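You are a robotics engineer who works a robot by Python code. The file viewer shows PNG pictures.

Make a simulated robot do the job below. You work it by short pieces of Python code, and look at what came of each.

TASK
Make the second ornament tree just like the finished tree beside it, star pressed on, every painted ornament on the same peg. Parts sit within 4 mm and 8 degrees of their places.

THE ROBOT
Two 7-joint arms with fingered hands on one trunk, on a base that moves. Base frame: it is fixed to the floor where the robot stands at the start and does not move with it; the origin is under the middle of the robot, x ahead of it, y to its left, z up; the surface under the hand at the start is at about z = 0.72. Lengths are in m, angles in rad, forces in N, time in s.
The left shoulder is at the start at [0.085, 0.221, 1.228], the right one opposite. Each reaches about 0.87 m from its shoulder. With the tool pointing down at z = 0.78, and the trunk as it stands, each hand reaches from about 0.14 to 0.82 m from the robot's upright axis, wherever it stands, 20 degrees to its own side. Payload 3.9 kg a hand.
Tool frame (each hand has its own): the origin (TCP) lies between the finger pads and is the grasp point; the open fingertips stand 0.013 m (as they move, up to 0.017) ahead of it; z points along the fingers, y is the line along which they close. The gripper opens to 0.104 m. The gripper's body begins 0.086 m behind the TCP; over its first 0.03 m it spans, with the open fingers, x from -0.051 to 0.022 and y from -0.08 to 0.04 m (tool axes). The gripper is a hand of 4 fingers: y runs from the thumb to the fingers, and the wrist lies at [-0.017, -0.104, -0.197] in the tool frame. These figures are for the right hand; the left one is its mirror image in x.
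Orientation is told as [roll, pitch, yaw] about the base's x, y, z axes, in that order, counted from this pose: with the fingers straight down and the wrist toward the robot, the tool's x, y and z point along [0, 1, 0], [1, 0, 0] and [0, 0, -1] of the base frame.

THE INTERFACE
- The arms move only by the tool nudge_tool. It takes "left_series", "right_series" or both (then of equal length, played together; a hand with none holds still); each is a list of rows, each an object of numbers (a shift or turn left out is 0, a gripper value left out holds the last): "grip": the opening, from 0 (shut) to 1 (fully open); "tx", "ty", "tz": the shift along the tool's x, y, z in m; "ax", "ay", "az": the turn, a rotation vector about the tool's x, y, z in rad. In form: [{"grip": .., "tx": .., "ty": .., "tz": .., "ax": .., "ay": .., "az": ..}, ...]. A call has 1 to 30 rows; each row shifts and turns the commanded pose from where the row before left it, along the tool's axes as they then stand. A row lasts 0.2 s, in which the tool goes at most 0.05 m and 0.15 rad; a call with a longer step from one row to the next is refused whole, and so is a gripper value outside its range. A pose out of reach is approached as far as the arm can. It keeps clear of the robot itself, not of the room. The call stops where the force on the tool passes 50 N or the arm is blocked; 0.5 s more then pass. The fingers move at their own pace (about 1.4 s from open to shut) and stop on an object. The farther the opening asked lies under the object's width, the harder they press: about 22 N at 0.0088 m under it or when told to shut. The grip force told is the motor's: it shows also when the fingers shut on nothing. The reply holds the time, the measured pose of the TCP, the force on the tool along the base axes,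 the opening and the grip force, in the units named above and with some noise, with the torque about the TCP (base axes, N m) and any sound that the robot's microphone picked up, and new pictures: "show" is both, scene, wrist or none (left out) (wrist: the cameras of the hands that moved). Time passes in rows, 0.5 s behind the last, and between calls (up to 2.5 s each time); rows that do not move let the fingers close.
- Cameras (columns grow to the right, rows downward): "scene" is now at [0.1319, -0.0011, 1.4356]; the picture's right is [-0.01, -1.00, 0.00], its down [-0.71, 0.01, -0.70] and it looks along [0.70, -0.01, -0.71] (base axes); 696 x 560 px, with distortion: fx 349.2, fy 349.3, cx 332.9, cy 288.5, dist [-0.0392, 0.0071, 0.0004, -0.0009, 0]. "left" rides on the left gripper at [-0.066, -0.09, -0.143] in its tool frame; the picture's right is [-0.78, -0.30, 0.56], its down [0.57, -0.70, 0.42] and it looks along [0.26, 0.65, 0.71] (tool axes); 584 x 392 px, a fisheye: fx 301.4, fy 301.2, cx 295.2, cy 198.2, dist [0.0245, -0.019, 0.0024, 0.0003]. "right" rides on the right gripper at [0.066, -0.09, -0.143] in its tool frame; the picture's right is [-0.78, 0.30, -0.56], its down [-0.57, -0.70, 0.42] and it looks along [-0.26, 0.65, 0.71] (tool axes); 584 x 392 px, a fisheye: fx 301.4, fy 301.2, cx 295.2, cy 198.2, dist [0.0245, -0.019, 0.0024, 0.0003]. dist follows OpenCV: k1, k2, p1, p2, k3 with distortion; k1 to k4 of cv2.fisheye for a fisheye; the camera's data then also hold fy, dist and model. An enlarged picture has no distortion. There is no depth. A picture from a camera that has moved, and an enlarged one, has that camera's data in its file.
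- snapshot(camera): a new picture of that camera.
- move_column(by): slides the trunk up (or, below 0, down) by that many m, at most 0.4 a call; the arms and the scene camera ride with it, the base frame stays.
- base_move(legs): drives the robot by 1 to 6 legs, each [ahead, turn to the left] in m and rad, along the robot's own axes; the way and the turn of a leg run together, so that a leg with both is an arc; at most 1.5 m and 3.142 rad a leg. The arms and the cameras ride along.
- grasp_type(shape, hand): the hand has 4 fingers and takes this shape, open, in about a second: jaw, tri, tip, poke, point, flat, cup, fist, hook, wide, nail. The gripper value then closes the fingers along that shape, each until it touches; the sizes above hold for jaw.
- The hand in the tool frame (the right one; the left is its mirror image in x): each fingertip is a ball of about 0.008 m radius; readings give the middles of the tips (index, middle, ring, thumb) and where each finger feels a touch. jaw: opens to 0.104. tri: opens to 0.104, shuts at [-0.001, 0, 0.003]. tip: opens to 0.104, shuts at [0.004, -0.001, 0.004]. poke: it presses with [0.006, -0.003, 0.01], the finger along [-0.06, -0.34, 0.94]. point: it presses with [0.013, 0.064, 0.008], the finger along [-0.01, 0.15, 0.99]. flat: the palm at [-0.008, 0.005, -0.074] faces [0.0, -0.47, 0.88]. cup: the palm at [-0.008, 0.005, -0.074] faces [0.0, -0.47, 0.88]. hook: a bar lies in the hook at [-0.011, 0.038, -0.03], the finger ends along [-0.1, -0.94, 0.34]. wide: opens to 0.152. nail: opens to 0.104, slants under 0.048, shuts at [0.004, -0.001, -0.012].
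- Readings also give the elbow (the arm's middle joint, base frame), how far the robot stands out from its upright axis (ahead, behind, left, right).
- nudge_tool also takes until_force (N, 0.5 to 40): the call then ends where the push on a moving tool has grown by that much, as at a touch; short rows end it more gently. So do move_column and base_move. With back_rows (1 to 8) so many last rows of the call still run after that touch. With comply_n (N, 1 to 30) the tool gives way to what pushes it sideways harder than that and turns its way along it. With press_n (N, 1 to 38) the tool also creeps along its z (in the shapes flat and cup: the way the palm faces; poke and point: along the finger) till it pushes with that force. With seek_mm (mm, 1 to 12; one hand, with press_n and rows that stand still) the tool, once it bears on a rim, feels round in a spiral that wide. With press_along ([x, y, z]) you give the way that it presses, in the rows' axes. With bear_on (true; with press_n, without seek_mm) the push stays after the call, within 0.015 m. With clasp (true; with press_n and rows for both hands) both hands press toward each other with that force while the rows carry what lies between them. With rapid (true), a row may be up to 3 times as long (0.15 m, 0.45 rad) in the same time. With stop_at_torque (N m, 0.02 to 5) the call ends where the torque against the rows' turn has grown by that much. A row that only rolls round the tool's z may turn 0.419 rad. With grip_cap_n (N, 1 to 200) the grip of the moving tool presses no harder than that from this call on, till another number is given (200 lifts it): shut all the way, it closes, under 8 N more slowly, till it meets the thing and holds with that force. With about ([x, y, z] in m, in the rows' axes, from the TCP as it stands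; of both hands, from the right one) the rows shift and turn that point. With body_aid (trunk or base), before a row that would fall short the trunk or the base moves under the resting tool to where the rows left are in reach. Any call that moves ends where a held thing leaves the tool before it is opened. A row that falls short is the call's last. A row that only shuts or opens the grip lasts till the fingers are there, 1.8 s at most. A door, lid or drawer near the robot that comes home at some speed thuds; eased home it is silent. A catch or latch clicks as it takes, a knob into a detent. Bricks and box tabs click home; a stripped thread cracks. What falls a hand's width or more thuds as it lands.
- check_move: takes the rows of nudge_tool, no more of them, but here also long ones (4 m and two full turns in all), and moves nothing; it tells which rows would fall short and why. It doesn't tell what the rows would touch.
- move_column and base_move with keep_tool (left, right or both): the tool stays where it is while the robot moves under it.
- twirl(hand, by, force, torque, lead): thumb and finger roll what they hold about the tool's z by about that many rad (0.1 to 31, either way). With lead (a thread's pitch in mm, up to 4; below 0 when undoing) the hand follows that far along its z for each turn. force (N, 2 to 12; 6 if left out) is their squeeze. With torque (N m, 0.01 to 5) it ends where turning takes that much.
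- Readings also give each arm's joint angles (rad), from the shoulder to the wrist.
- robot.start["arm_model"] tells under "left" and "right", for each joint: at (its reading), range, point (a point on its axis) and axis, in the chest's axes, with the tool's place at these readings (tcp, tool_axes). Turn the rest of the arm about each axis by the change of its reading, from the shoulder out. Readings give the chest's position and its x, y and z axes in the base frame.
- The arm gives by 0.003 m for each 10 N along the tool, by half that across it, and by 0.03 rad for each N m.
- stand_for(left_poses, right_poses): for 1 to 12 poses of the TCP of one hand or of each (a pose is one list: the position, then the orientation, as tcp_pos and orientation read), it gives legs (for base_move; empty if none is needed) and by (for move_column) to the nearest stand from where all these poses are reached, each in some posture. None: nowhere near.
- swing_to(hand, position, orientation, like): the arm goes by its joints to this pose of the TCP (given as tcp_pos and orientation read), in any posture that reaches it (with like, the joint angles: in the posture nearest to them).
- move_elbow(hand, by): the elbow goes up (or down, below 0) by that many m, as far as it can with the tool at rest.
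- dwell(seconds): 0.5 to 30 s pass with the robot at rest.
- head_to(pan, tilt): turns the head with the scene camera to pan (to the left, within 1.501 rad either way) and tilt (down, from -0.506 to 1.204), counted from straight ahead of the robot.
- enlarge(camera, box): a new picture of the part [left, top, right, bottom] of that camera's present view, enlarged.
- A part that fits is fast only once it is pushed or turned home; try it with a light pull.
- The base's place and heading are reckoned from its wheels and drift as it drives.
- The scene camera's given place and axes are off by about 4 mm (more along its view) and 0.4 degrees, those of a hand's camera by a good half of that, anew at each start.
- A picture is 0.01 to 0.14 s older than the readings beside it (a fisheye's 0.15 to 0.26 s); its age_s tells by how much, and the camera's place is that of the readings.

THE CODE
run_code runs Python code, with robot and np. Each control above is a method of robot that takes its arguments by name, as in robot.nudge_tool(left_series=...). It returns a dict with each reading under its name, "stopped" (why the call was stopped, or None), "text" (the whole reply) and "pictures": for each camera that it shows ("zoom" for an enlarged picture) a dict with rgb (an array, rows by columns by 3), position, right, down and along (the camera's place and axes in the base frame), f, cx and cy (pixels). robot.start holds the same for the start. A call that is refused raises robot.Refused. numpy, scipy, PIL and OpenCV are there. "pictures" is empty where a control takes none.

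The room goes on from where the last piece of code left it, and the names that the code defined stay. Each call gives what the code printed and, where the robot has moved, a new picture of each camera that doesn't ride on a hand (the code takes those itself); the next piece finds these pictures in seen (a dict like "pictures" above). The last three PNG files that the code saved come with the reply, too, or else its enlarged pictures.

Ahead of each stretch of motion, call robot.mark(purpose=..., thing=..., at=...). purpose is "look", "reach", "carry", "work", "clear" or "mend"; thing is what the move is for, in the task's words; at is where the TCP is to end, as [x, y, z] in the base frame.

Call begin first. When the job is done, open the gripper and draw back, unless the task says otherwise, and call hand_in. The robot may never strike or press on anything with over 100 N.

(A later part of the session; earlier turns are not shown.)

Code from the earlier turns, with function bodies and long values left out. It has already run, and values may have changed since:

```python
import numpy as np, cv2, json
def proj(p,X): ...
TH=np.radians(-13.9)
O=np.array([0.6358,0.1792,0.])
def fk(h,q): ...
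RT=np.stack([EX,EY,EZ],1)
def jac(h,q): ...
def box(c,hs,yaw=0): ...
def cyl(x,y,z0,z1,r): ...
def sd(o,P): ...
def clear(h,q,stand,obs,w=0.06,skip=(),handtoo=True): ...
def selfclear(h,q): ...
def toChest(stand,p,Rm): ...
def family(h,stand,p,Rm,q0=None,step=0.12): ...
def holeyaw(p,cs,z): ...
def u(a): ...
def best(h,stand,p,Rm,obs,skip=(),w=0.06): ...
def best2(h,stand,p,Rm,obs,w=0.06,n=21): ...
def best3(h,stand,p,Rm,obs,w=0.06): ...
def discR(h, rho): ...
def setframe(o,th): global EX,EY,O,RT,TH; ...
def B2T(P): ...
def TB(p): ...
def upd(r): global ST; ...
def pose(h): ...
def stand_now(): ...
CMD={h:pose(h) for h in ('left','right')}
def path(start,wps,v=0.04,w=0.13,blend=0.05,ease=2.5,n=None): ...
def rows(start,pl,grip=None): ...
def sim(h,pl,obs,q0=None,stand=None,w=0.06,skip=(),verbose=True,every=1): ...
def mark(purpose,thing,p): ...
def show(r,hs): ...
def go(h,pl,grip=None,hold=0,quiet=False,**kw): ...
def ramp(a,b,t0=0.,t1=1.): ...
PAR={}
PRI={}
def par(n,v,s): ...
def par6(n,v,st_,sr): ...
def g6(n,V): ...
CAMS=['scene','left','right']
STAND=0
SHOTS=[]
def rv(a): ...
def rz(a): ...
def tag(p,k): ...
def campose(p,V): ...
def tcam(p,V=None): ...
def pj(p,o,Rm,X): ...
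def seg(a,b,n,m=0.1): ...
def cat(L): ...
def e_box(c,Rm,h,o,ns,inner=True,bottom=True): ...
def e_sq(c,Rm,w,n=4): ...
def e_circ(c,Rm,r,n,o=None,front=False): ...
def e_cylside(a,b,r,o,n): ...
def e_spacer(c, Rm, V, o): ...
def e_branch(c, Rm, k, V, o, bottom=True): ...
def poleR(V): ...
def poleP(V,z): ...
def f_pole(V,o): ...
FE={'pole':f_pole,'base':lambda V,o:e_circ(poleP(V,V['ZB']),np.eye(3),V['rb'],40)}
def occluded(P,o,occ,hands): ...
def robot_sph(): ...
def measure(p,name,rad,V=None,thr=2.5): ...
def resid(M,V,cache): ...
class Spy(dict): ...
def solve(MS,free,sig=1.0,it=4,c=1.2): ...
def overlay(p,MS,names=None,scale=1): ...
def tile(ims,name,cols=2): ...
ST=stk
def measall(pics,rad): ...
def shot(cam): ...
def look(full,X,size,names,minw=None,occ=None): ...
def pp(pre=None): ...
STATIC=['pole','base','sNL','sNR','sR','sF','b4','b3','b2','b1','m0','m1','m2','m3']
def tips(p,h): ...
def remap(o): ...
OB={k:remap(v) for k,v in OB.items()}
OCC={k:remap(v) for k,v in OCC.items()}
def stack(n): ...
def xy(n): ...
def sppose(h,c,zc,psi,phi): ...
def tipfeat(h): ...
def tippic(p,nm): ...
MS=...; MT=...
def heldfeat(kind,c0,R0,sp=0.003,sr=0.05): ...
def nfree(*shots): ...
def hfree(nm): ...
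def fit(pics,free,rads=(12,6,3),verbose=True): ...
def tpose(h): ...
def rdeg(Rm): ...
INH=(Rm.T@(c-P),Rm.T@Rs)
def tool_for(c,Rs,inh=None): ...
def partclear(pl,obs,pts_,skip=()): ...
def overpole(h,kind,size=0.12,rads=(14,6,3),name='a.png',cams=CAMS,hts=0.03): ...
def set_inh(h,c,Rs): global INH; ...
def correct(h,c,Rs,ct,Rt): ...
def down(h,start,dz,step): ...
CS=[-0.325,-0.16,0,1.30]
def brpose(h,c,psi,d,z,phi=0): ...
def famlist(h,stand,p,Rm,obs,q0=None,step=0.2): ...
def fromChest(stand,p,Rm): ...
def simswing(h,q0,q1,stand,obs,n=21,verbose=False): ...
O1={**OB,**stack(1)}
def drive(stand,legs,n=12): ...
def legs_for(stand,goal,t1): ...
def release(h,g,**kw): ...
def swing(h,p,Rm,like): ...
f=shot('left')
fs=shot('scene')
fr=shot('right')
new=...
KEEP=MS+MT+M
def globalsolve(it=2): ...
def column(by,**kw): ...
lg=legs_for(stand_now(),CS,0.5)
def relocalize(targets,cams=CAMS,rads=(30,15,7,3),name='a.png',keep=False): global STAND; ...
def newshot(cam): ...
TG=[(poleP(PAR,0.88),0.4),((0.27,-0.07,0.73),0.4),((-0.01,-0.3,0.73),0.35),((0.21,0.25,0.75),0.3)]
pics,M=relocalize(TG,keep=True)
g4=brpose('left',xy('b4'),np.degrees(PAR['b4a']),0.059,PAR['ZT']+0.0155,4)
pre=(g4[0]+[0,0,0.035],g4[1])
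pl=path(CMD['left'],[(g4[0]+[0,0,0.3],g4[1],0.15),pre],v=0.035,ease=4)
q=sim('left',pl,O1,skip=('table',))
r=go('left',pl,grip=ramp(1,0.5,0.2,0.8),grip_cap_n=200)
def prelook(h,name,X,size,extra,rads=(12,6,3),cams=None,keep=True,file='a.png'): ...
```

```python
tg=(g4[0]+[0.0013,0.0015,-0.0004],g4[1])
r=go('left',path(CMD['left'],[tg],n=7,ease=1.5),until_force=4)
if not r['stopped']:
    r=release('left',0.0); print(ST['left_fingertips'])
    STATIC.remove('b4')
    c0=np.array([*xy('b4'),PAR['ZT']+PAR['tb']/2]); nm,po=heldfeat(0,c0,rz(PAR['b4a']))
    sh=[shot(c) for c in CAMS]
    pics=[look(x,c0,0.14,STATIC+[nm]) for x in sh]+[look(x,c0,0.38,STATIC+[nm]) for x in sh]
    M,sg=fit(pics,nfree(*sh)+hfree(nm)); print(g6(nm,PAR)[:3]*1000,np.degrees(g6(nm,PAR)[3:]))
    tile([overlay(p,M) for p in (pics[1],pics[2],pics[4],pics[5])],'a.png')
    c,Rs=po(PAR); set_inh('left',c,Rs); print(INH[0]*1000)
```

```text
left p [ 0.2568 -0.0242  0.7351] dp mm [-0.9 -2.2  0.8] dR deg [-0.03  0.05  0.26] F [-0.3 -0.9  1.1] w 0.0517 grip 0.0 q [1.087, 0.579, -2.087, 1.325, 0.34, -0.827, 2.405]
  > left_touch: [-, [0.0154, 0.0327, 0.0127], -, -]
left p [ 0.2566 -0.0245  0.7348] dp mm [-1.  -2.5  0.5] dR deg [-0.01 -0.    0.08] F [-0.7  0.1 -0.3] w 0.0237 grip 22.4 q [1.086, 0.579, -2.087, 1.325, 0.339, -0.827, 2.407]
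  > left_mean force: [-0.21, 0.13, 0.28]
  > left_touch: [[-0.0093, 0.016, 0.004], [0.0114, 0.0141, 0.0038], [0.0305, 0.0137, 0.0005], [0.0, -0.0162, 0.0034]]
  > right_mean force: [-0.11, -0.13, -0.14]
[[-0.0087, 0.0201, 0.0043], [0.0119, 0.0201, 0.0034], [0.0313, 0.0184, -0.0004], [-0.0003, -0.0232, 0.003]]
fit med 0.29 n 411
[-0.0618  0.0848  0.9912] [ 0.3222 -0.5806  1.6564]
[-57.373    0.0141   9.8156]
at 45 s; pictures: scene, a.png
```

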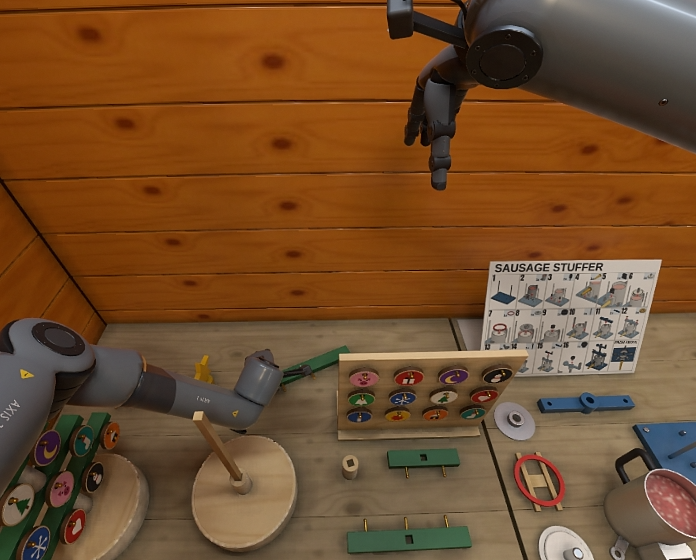

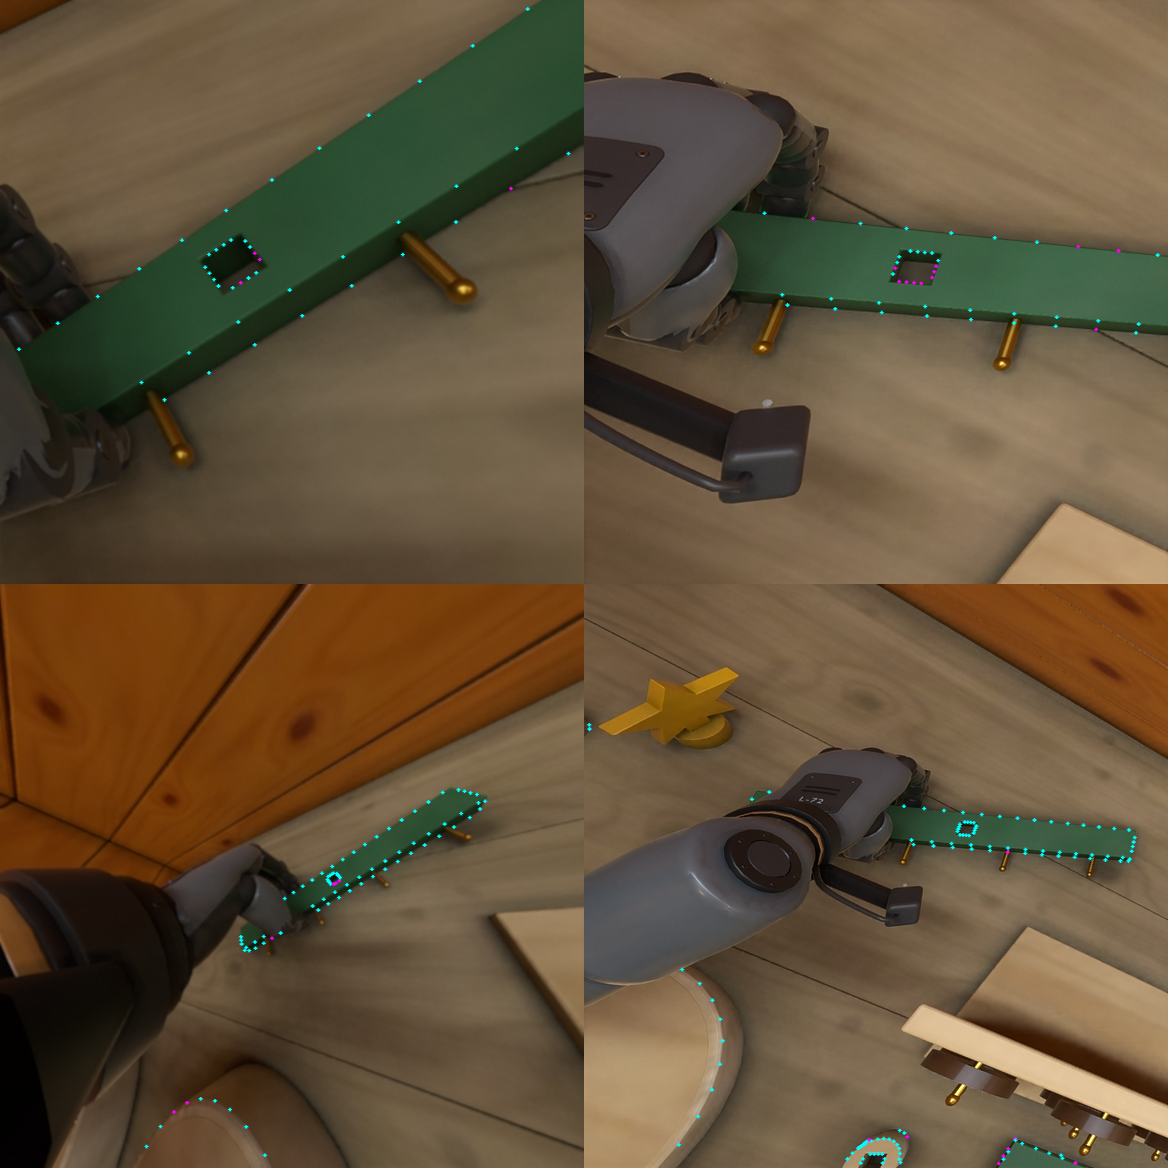

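```python
BRP=lambda k:np.array([[a,b,z] for a in (-0.039,0.016) for b in np.linspace(-1,1,9)*PAR[f'L{k}'] for z in (-0.009,0.009)])
topc=poleP(PAR,PAR['ZP']+0.006+0.009)
top4=tool_for(topc,poleR(PAR)); print(top4[0])
for ex in (-0.50,-0.55):
    WS=[ex,-0.1587,-0.007,1.302]; print('WS',ex)
    up=(np.array([top4[0][0]-ex-0.3249,top4[0][1],top4[0][2]+0.03]),top4[1])
    p0,R0_=CMD['left']; pl=path(CMD['left'],[(p0+[0,0,0.33],R0_,0.1),up]); q=sim('left',pl,O1,skip=('table',),w=0.03); print(partclear(pl,O1,BRP(0),('table',)))
    q=sim('left',path(top4,[(top4[0]-[0,0,0.27],top4[1])]),O1,q,WS,skip=('table',),w=0.03)
    O2={**OB,**stack(2)}
    qR=np.array(ST['right_joint angles']); st_r=fromChest(WS,*fk('right',qR)[:2])
    for psi in (-15,-35):
        g=sppose('right',xy('sR'),PAR['ZT']+0.04,psi,35); pre=(g[0]+[0,0,0.035]-0.035*g[1][:,2],g[1])
        q=sim('right',path(st_r,[(g[0]+[-0.08,-0.03,0.3],g[1],0.1),pre,g]),O2,qR,WS,skip=('table',),w=0.055)
        tp_=sppose('right',xy('p'),PAR['ZP']+0.046,psi-16.5,35)
        q=sim('right',path(g,[(g[0]+[-0.03,0,0.3],g[1]),tp_,(tp_[0]-[0,0,0.25],tp_[1],0)]),O2,q,WS,skip=('table','pole','b0'),w=0.03)
    famlist('right',WS,*brpose('right',xy('b3'),180,0.045,0.735,4),{**OB,**stack(3)},step=0.4)
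```

```text
[0.0099 0.0612 1.1044]
WS -0.5
rows 14 worst (0.044, 'pole', 16, 0) limit margin 0.05 err 0.0000 self 0.179 q [ 1.87  1.76 -2.01  2.46  1.02 -0.85  1.29]
(0.0538, 'rackfoot', 0)
rows 10 worst (0.036, 'pole', 28, 3) limit margin 0.08 err 0.0000 self 0.220 q [ 1.09  1.21 -2.02  1.86 -0.05 -0.58  2.09]
rows 18 worst (0.01, 'rack', 30, 16) limit margin 0.02 err 0.0347 self 0.146 q [ 0.36  0.59 -1.19  1.35 -0.42 -0.45  2.26]
rows 21 worst (0.019, 'rack', 29, 0) limit margin 0.18 err 0.0000 self 0.121 q [ 0.87  0.22 -1.61  1.5  -0.04 -1.31  2.64]
rows 18 worst (0.017, 'rack', 30, 17) limit margin 0.02 err 0.0414 self 0.132 q [ 0.51  0.57 -1.44  1.38 -0.4  -0.87  2.69]
rows 21 worst (0.026, 'rack', 30, 0) limit margin 0.02 err 0.0052 self 0.100 q [ 0.89  0.03 -1.61  1.33  0.07 -1.58  2.86]
[ 1.42  0.02 -2.51  0.94  2.83 -1.09 -2.62] (0.044, 'rack', 22) self 0.139 elb [-0.14 -0.31  1.23] m 0.03
[ 1.36  0.14 -2.3   1.    2.55 -1.11 -2.5 ] (0.044, 'rack', 22) self 0.147 elb [-0.14 -0.34  1.22] m 0.26
[ 1.26  0.25 -2.09  1.06  2.28 -1.17 -2.39] (0.044, 'rack', 22) self 0.153 elb [-0.14 -0.37  1.21] m 0.47
[ 1.14  0.33 -1.87  1.1   2.01 -1.27 -2.3 ] (0.044, 'rack', 22) self 0.155 elb [-0.15 -0.4   1.19] m 0.69
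[ 1.    0.37 -1.64  1.12  1.77 -1.4  -2.25] (0.044, 'rack', 22) self 0.151 elb [-0.17 -0.42  1.16] m 0.61
[ 0.85  0.37 -1.4   1.12  1.53 -1.53 -2.24] (0.044, 'rack', 22) self 0.139 elb [-0.2  -0.43  1.13] m 0.47
[ 0.7   0.32 -1.17  1.11  1.29 -1.67 -2.27] (0.044, 'rack', 22) self 0.120 elb [-0.22 -0.42  1.1 ] m 0.34
[ 0.58  0.22 -0.94  1.08  1.04 -1.79 -2.33] (0.044, 'rack', 22) self 0.094 elb [-0.25 -0.41  1.07] m 0.22
[ 0.49  0.1  -0.72  1.03  0.77 -1.88 -2.42] (0.044, 'rack', 22) self 0.063 elb [-0.27 -0.38  1.06] m 0.13
[ 0.44 -0.03 -0.51  0.98  0.5  -1.93 -2.53] (0.044, 'rack', 22) self 0.034 elb [-0.29 -0.35  1.05] m 0.08
[ 0.42 -0.16 -0.3   0.91  0.23 -1.94 -2.65] (0.044, 'rack', 22) self 0.010 elb [-0.29 -0.32  1.05] m 0.06
[ 0.43 -0.28 -0.07  0.85 -0.05 -1.93 -2.76] (0.044, 'rack', 22) self -0.003 elb [-0.29 -0.29  1.06] m 0.08
WS -0.55
rows 14 worst (0.044, 'pole', 16, 0) limit margin 0.23 err 0.0000 self 0.179 q [ 1.86  1.61 -1.99  2.28  1.09 -0.79  1.26]
(0.0538, 'rackfoot', 0)
rows 10 worst (0.036, 'pole', 28, 3) limit margin 0.26 err 0.0000 self 0.215 q [ 1.09  1.13 -1.95  1.72  0.1  -0.52  1.96]
rows 17 worst (0.01, 'rack', 30, 15) limit margin 0.08 err 0.0000 self 0.136 q [ 0.47  0.51 -1.18  1.17 -0.32 -0.37  2.2 ]
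rows 21 worst (0.019, 'rack', 29, 0) limit margin 0.34 err 0.0000 self 0.125 q [ 0.94  0.19 -1.6   1.36  0.04 -1.19  2.62]
rows 17 worst (0.017, 'rack', 30, 16) limit margin 0.06 err 0.0000 self 0.146 q [ 0.65  0.52 -1.51  1.23 -0.3  -0.78  2.74]
rows 21 worst (0.026, 'rack', 30, 0) limit margin 0.13 err 0.0000 self 0.111 q [ 1.01  0.01 -1.65  1.2   0.21 -1.46  2.87]
[ 1.21 -0.07 -2.46  0.43  2.74 -1.38 -2.69] (0.044, 'rack', 22) self 0.120 elb [-0.22 -0.3   1.17] m 0.11
[ 1.19  0.01 -2.21  0.53  2.47 -1.37 -2.62] (0.044, 'rack', 22) self 0.128 elb [-0.22 -0.31  1.17] m 0.36
[ 1.14  0.09 -1.96  0.6   2.19 -1.4  -2.55] (0.044, 'rack', 22) self 0.132 elb [-0.21 -0.33  1.17] m 0.46
[ 1.06  0.14 -1.71  0.66  1.92 -1.46 -2.49] (0.044, 'rack', 22) self 0.131 elb [-0.22 -0.35  1.16] m 0.51
[ 0.96  0.16 -1.46  0.68  1.64 -1.54 -2.46] (0.044, 'rack', 22) self 0.124 elb [-0.23 -0.36  1.14] m 0.46
[ 0.87  0.13 -1.2   0.67  1.37 -1.63 -2.47] (0.044, 'rack', 22) self 0.110 elb [-0.25 -0.36  1.12] m 0.37
[ 0.79  0.06 -0.95  0.63  1.1  -1.71 -2.51] (0.044, 'rack', 22) self 0.093 elb [-0.26 -0.35  1.11] m 0.30
[ 0.75 -0.02 -0.7   0.57  0.82 -1.75 -2.58] (0.044, 'rack', 22) self 0.077 elb [-0.27 -0.33  1.1 ] m 0.25
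[ 0.75 -0.11 -0.45  0.48  0.55 -1.76 -2.65] (0.044, 'rack', 22) self 0.066 elb [-0.27 -0.31  1.11] m 0.24
[ 0.79 -0.18 -0.19  0.38  0.29 -1.74 -2.72] (0.044, 'rack', 22) self 0.063 elb [-0.27 -0.3   1.12] m 0.22
[ 0.86 -0.23  0.08  0.26  0.05 -1.69 -2.76] (0.044, 'rack', 22) self 0.069 elb [-0.26 -0.29  1.13] m 0.17
at 45 s; pictures: none, as the robot has not moved
```

```python
def base(legs,**kw):
    r=upd(robot.base_move(legs=[[float(a),float(b)] for a,b in legs],**kw))
    for h in CMD: CMD[h]=pose(h)
    show(r,['left','right']); print(np.round(stand_now(),4)); return r
up=(top4[0]+[0.205,-0.0014,0.022],top4[1])
p0,R0_=CMD['left']; pl=path(CMD['left'],[(p0+[0,0,0.32],R0_,0.1),up],v=0.032,ease=4); q=sim('left',pl,O1,skip=('table',),w=0.03); print(partclear(pl,O1,BRP(0),('table','rackfoot')))
mark('carry','longest branch',tool_for(poleP(PAR,0.835),poleR(PAR))[0])
r=go('left',pl); print(ST['left_fingertips'])
P,Rm=tpose('left'); c0=P+Rm@INH[0]; nm,po=heldfeat(0,c0,Rm@INH[1])
sh=[shot(c) for c in ('left','scene')]
pics=[look(x,c0,0.14,STATIC+[nm]) for x in sh]+[look(x,c0+[0,-0.04,0],0.3,STATIC+[nm]) for x in sh]
M,sg=fit(pics,hfree(nm),(20,10,5,3)); print(g6(nm,PAR)[:3]*1000,np.degrees(g6(nm,PAR)[3:]))
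tile([overlay(p,M) for p in pics],'a.png')
```

```text
rows 18 worst (0.043, 'pole', 16, 0) limit margin 0.16 err 0.0000 self 0.178 q [ 1.85  1.66 -2.01  2.36  1.03 -0.8   1.3 ]
(0.0809, 'base', 0)
left p [0.214  0.0585 1.127 ] dp mm [-1.  -1.3  0.6] dR deg [ 0.04 -0.04  0.14] F [-0.6  0.3 -0.5] w 0.0235 grip 22.1 q [1.827, 1.66, -1.984, 2.36, 1.023, -0.812, 1.307]
  > left_touch: [[-0.0082, 0.0151, 0.0044], [0.0114, 0.015, 0.0041], [0.031, 0.0142, -0.0006], [0.0004, -0.0171, 0.003]]
[[-0.0087, 0.0201, 0.0043], [0.0119, 0.0201, 0.0034], [0.0313, 0.0184, -0.0004], [-0.0003, -0.0232, 0.003]]
fit med 0.78 n 738
[ 2.5263  0.1326 -4.9206] [ 2.2576 -0.4083  0.1438]
at 49 s; pictures: scene, a.png
```

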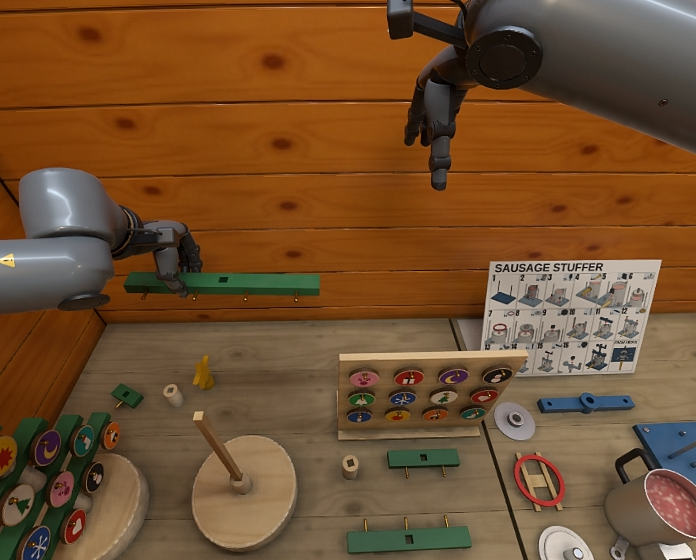

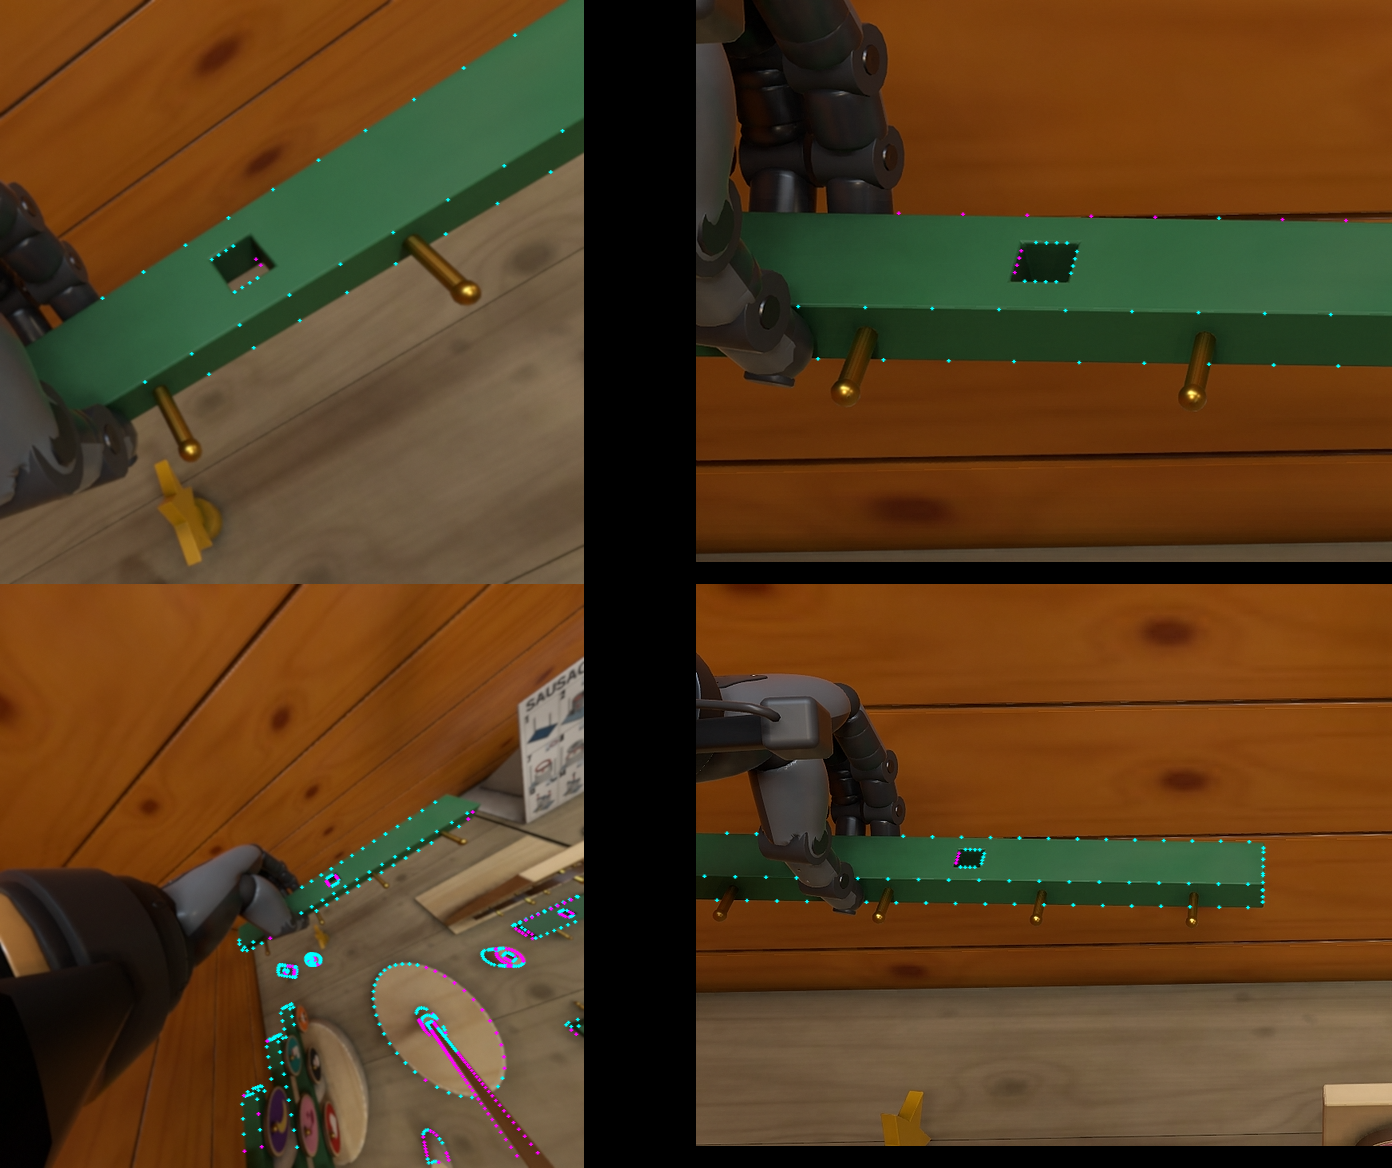

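```python
c,Rs=po(PAR); set_inh('left',c,Rs)
r=base([[-0.206,0]])
TG=[(poleP(PAR,0.88),0.4),((-0.01,-0.3,0.73),0.35),((0.21,0.25,0.75),0.3)]
pics,M=relocalize(TG,name='b.png')
c,Rs,pics,M=overpole('left',0)
```

```text
left p [0.0135 0.0593 1.1236] dp mm [0. 0. 0.] dR deg [0. 0. 0.] F [ 0.3  0.3 -2.4] w 0.0235 grip 22.2 q [1.826, 1.658, -1.984, 2.36, 1.021, -0.812, 1.309]
right p [ 0.0247 -0.2926  1.3154] dp mm [0. 0. 0.] dR deg [0. 0. 0.] F [ 1.1  0.1 -0.5] w 0.1036 grip 0.1 q [1.496, 1.264, -0.918, 2.129, 1.363, -1.583, 1.194]
  > left_touch: [[-0.0091, 0.0152, 0.0039], [0.0113, 0.0147, 0.0035], [0.0308, 0.0134, 0.0001], [0.0003, -0.0171, 0.0027]]
[-0.5241 -0.1571 -0.0085  1.3026]
fit med 0.31 n 2518
drift [np.float64(-4.4), np.float64(0.6), np.float64(3.3)] [array([ 0.1, -0.7,  0.4,  2.3,  0.3,  0.8]), array([-1.9, -0.7, -0.4,  1.5, -2.9, -0.3]), array([ 1.4,  0.8, -2.4,  5.6,  3.6,  1. ])]
stand [-0.5279 -0.1583 -0.0052  1.3026]
fit med 0.30 n 3634
part rel pole top mm [-1.3  -2.75 35.  ] rot deg [2.07 0.81 0.18] sig [np.float64(0.1), np.float64(0.1), np.float64(0.2), np.float64(1.5), np.float64(3.8), np.float64(1.1)] vs predicted [-3.1 -1.6  5.7]
   scene [-0.   0.1  0.   3.3  0.6  0.3]
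   left [-1.5  0.1 -1.2  3.2 -4.   0. ]
   right [ 2.   0.8 -2.4  4.8  3.1  1.6]
at 51 s; pictures: scene, b.png, a.png
```

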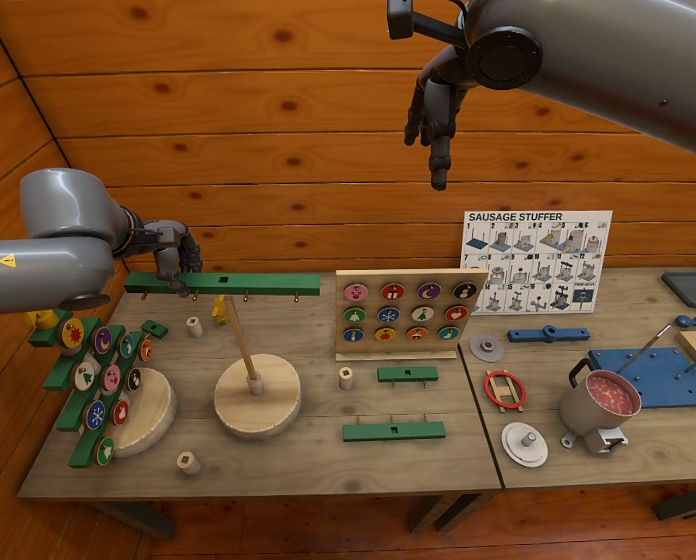

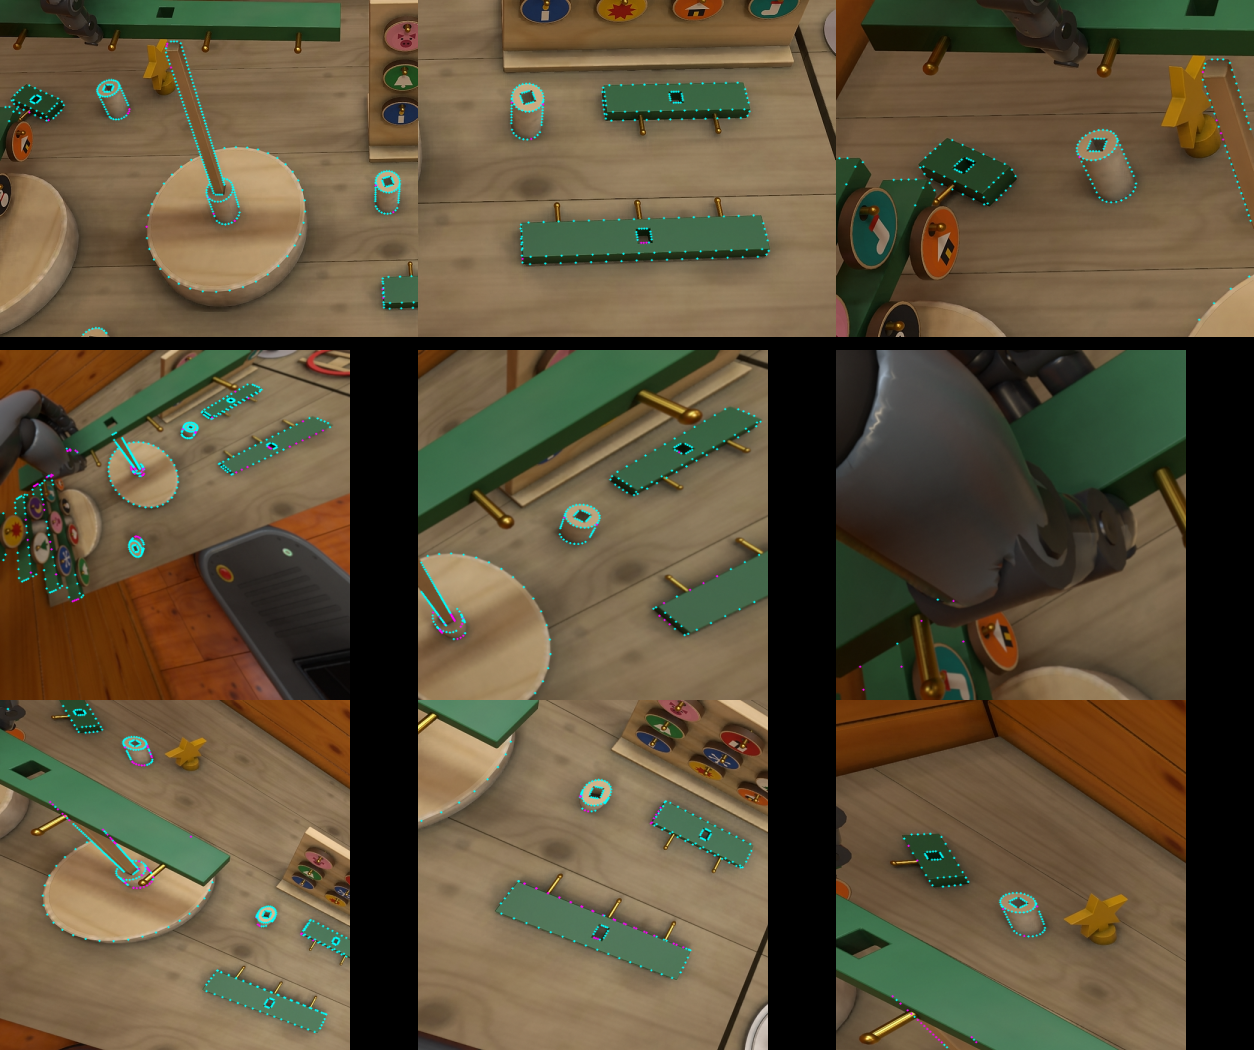

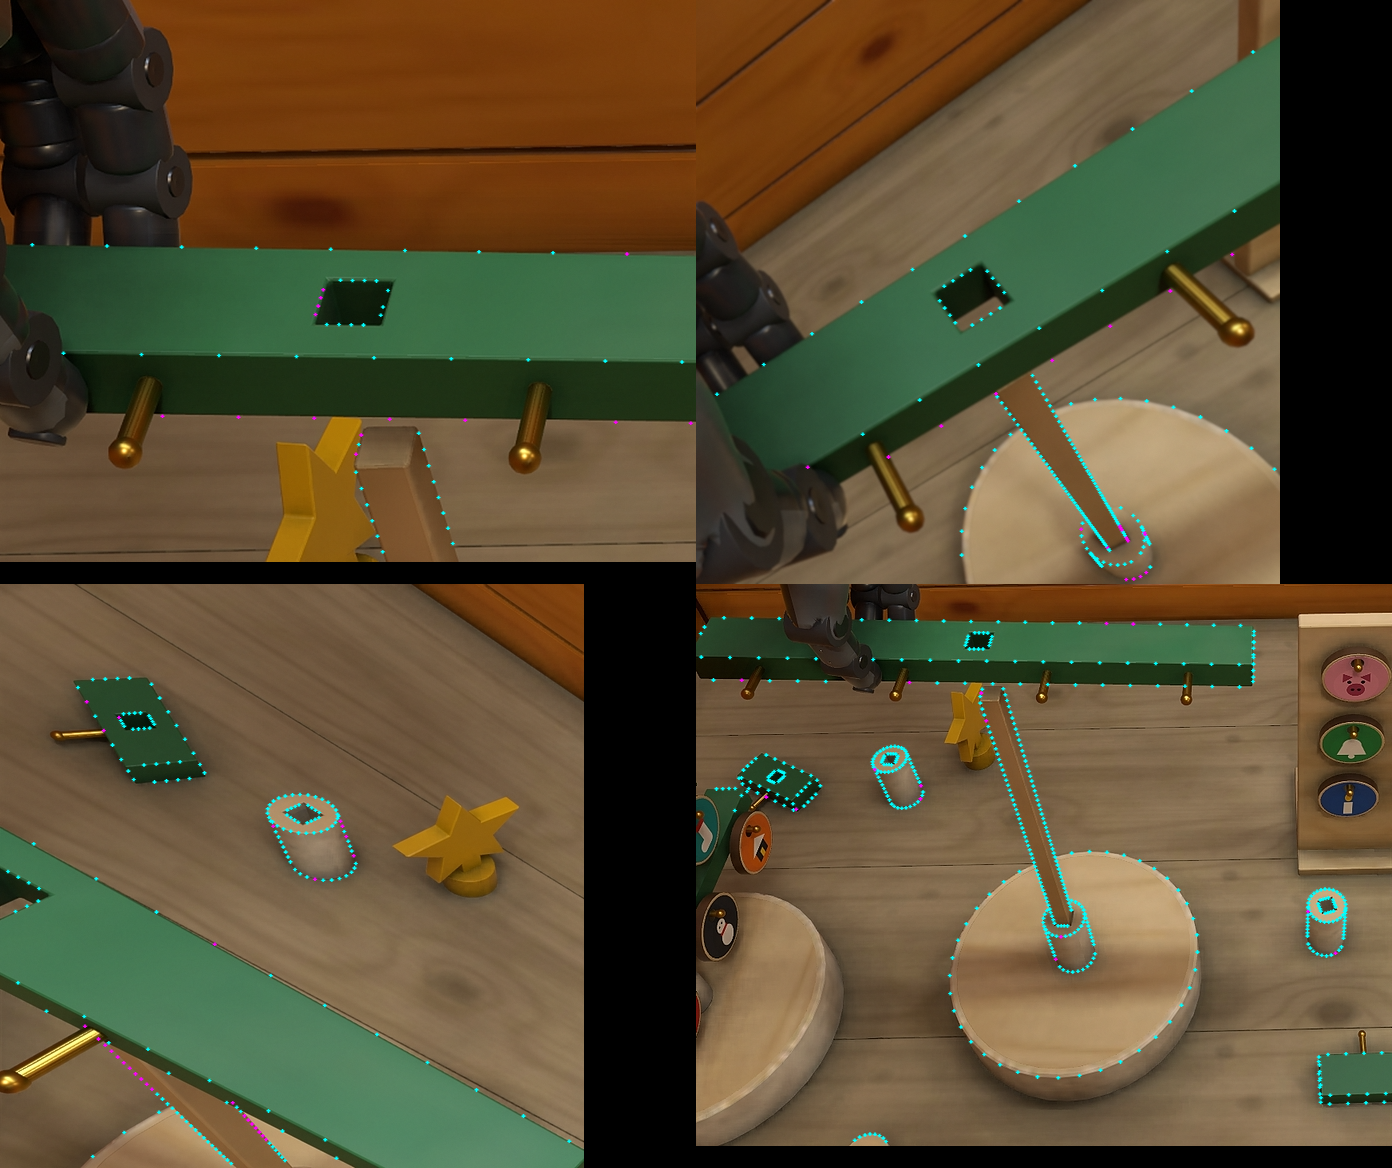

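```python
r=robot.snapshot(camera='left'); print(r.keys()); print(r['text'][:600])
p=r['pictures']['left']; print(p['position'],p['along'],p['age_s'])
print(pics[1]['position'],pics[1]['along'])
r=robot.snapshot(camera='scene'); p=r['pictures']['scene']; print(p['position'],p['along']); print(pics[0]['position'],pics[0]['along'])
print(ST['chest axes'])
```

```text
dict_keys(['stopped', 'text', 'taken', 'pictures'])
taken
[0.56   0.2023 1.2719] [ 0.6706  0.0212 -0.7415] 0.167
[0.56   0.2023 1.2719] [ 0.6706  0.0212 -0.7415]
[0.2162 0.1199 1.5149] [ 0.6712 -0.188  -0.7171]
[0.2162 0.1199 1.5149] [ 0.6712 -0.188  -0.7171]
[[0.9667, -0.2558, -0.004], [0.2558, 0.9667, -0.0001], [0.0039, -0.0009, 1.0]]
at 51 s; pictures: none, as the robot has not moved
```

```python
set_inh('left',c,Rs)
tg=correct('left',c,Rs,np.array([c[0],PAR['py'],c[2]-0.015]),poleR(PAR))
r=go('left',path(CMD['left'],[tg],n=4)); print(ST['chest axes'])
pics,M=relocalize(TG,name='b.png',rads=(15,8,5,3))
c,Rs,pics,M=overpole('left',0)
```

```text
left p [0.0054 0.0628 1.108 ] dp mm [-3.7  0.1  1.5] dR deg [-0.32 -0.07  0.08] F [-0.3 -0.6 -1.1] w 0.0235 grip 22.1 q [1.765, 1.67, -1.998, 2.353, 0.937, -0.737, 1.353]
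  > left_touch: [[-0.0087, 0.0146, 0.0049], [0.0108, 0.0152, 0.0042], [0.0314, 0.0136, 0.0003], [-0.0003, -0.0168, 0.0031]]
[[0.9667, -0.256, -0.0002], [0.256, 0.9667, -0.0001], [0.0002, 0.0001, 1.0]]
fit med 0.28 n 2480
drift [np.float64(4.9), np.float64(-0.9), np.float64(-0.9)] [array([-0.2, -0. ,  0.3, -0.3, -0.2,  0.2]), array([ 1. , -0.1,  0.8, -0.5, -1.5,  1.1]), array([-1.2,  0.5,  0.2, -0.1, -1.5,  0.3])]
stand [-0.5277 -0.1585 -0.0063  1.3027]
fit med 0.29 n 3602
part rel pole top mm [ 0.29 -0.03 18.68] rot deg [ 0.13 -0.18  0.33] sig [np.float64(0.1), np.float64(0.1), np.float64(0.2), np.float64(1.4), np.float64(3.9), np.float64(1.0)] vs predicted [ 0.3  0.8 -3.2]
   scene [-0.3  0.2  0.1  0.   0.2 -0. ]
   left [ 0.7 -0.2  0.8 -0.7 -0.5  1. ]
   right [-0.6  0.8  0.2 -0.2 -1.9  0.8]
at 53 s; pictures: scene, b.png, a.png
```

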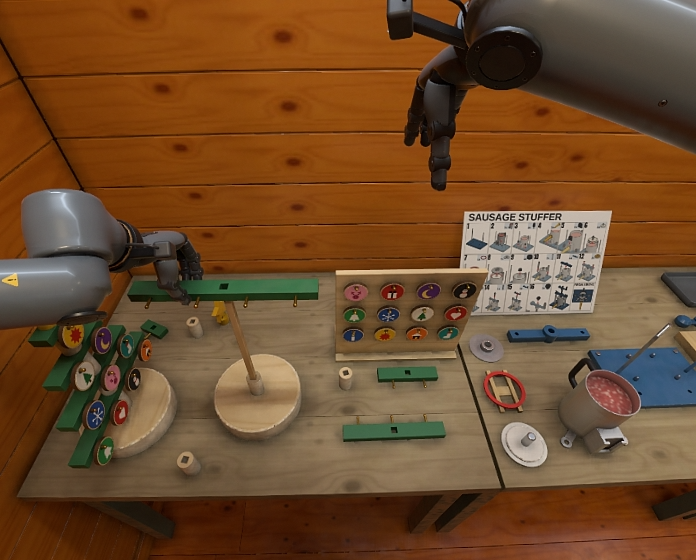

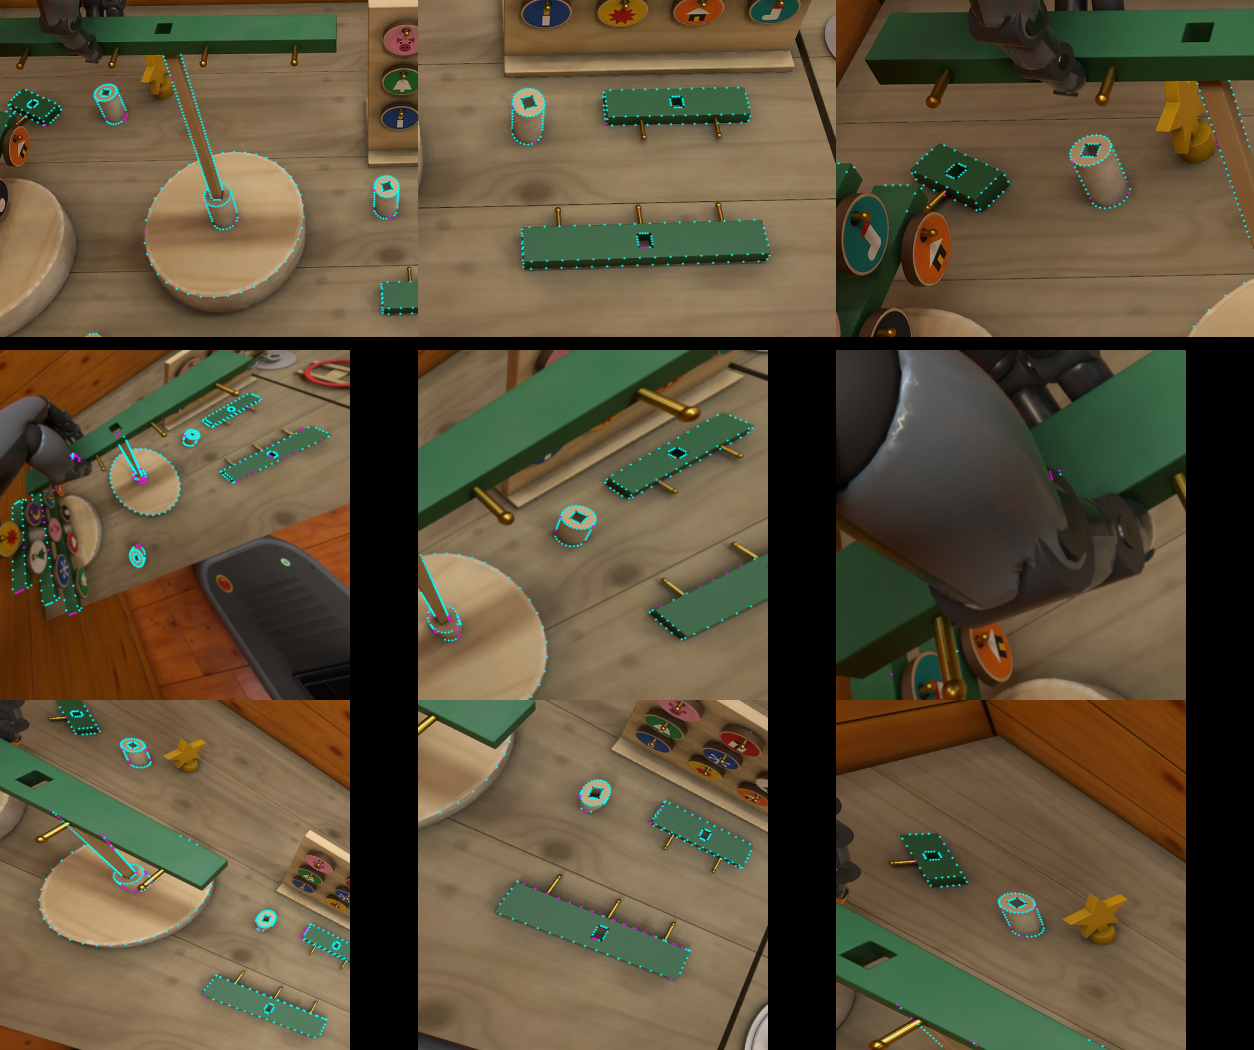

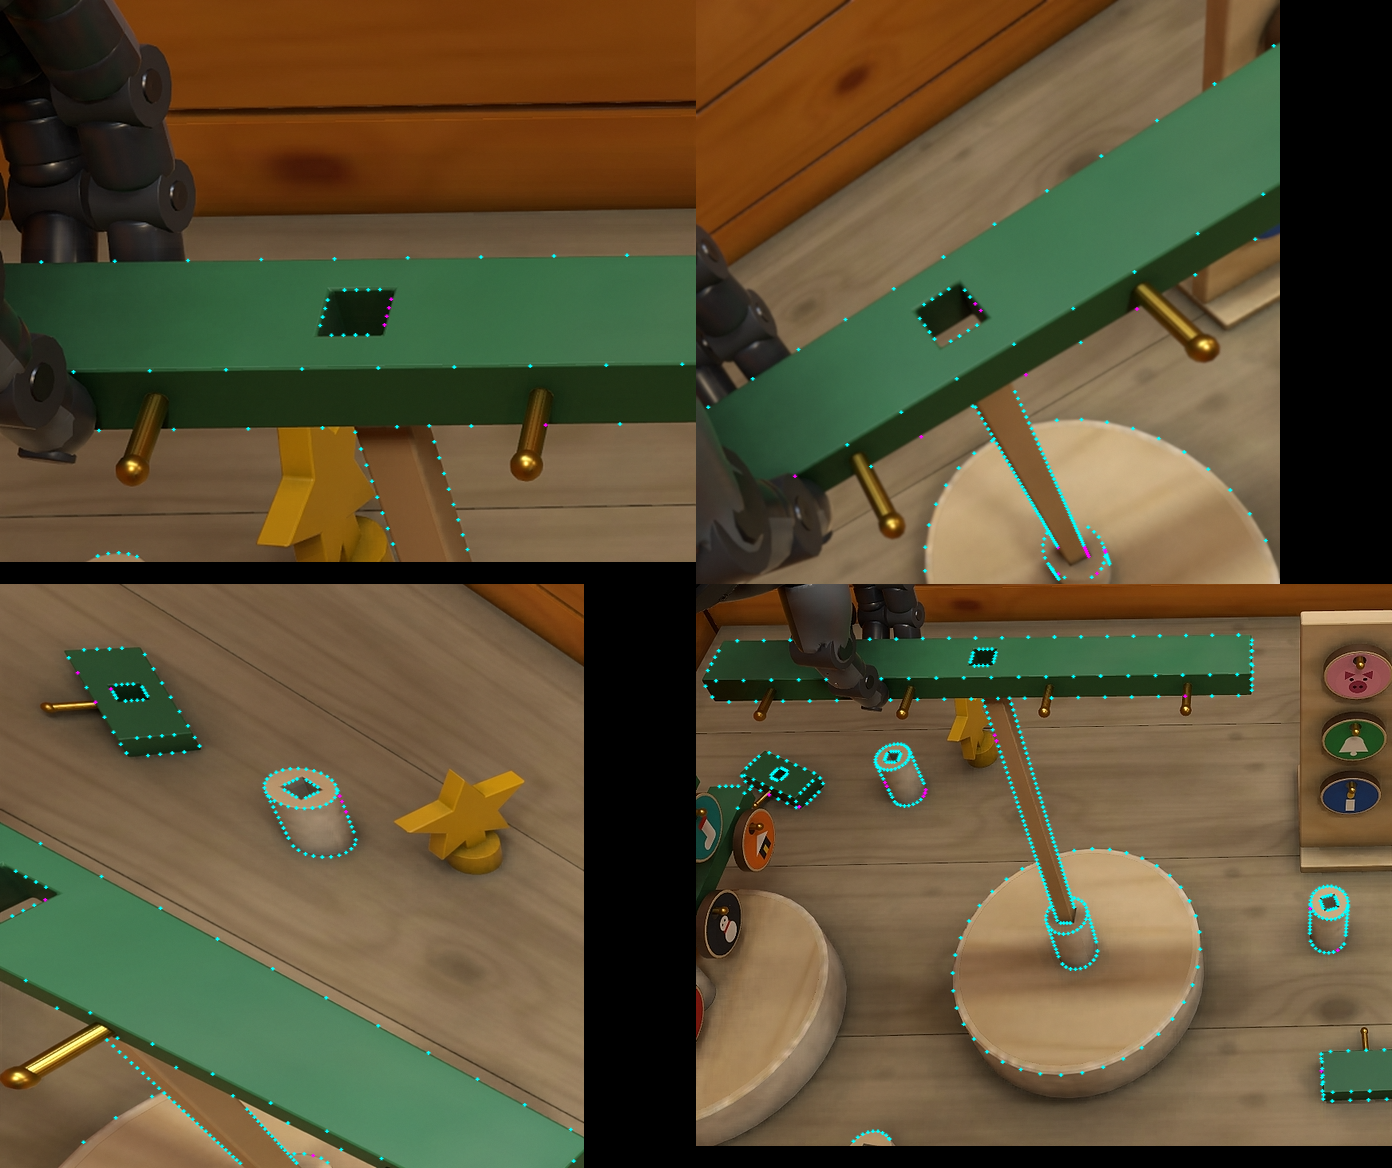

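```python
set_inh('left',c,Rs)
tg=correct('left',c,Rs,poleP(PAR,c[2]),Rs)
def steps(start,dzs): 
    z=np.cumsum(dzs); return [(start[0]+[0,0,-x],start[1],1) for x in z]
r=go('left',steps(tg,[0.003,0.003,0.002]+[0.0015]*4+[0.002,0.003,0.004,0.004,0.004,0.003]),until_force=2.5)
c,Rs,pics,M=overpole('left',0,rads=(10,5,3))
```

```text
left p [0.0086 0.0629 1.0746] dp mm [-1.5  1.   0.6] dR deg [-0.    0.    0.11] F [ 1.4 -0.3 -1.3] w 0.0233 grip 22.5 q [1.667, 1.632, -2.012, 2.327, 0.785, -0.691, 1.45]
  > left_touch: [[-0.0093, 0.0159, 0.0041], [0.01, 0.0151, 0.0038], [0.031, 0.0146, 0.0003], [0.0003, -0.0169, 0.0033]]
fit med 0.29 n 3492
part rel pole top mm [ -0.17   0.4  -14.99] rot deg [ 0.52 -0.15  0.61] sig [np.float64(0.1), np.float64(0.1), np.float64(0.2), np.float64(1.6), np.float64(4.2), np.float64(1.1)] vs predicted [ 1.2 -0.6 -0.3]
   scene [-0.5  0.7 -0.6  0.5  0.2 -0. ]
   left [ 0.   0.9  0.9 -1.   0.2  3. ]
   right [-0.9  0.7 -0.8 -0.2 -1.5  0.6]
at 56 s; pictures: scene, a.png
```

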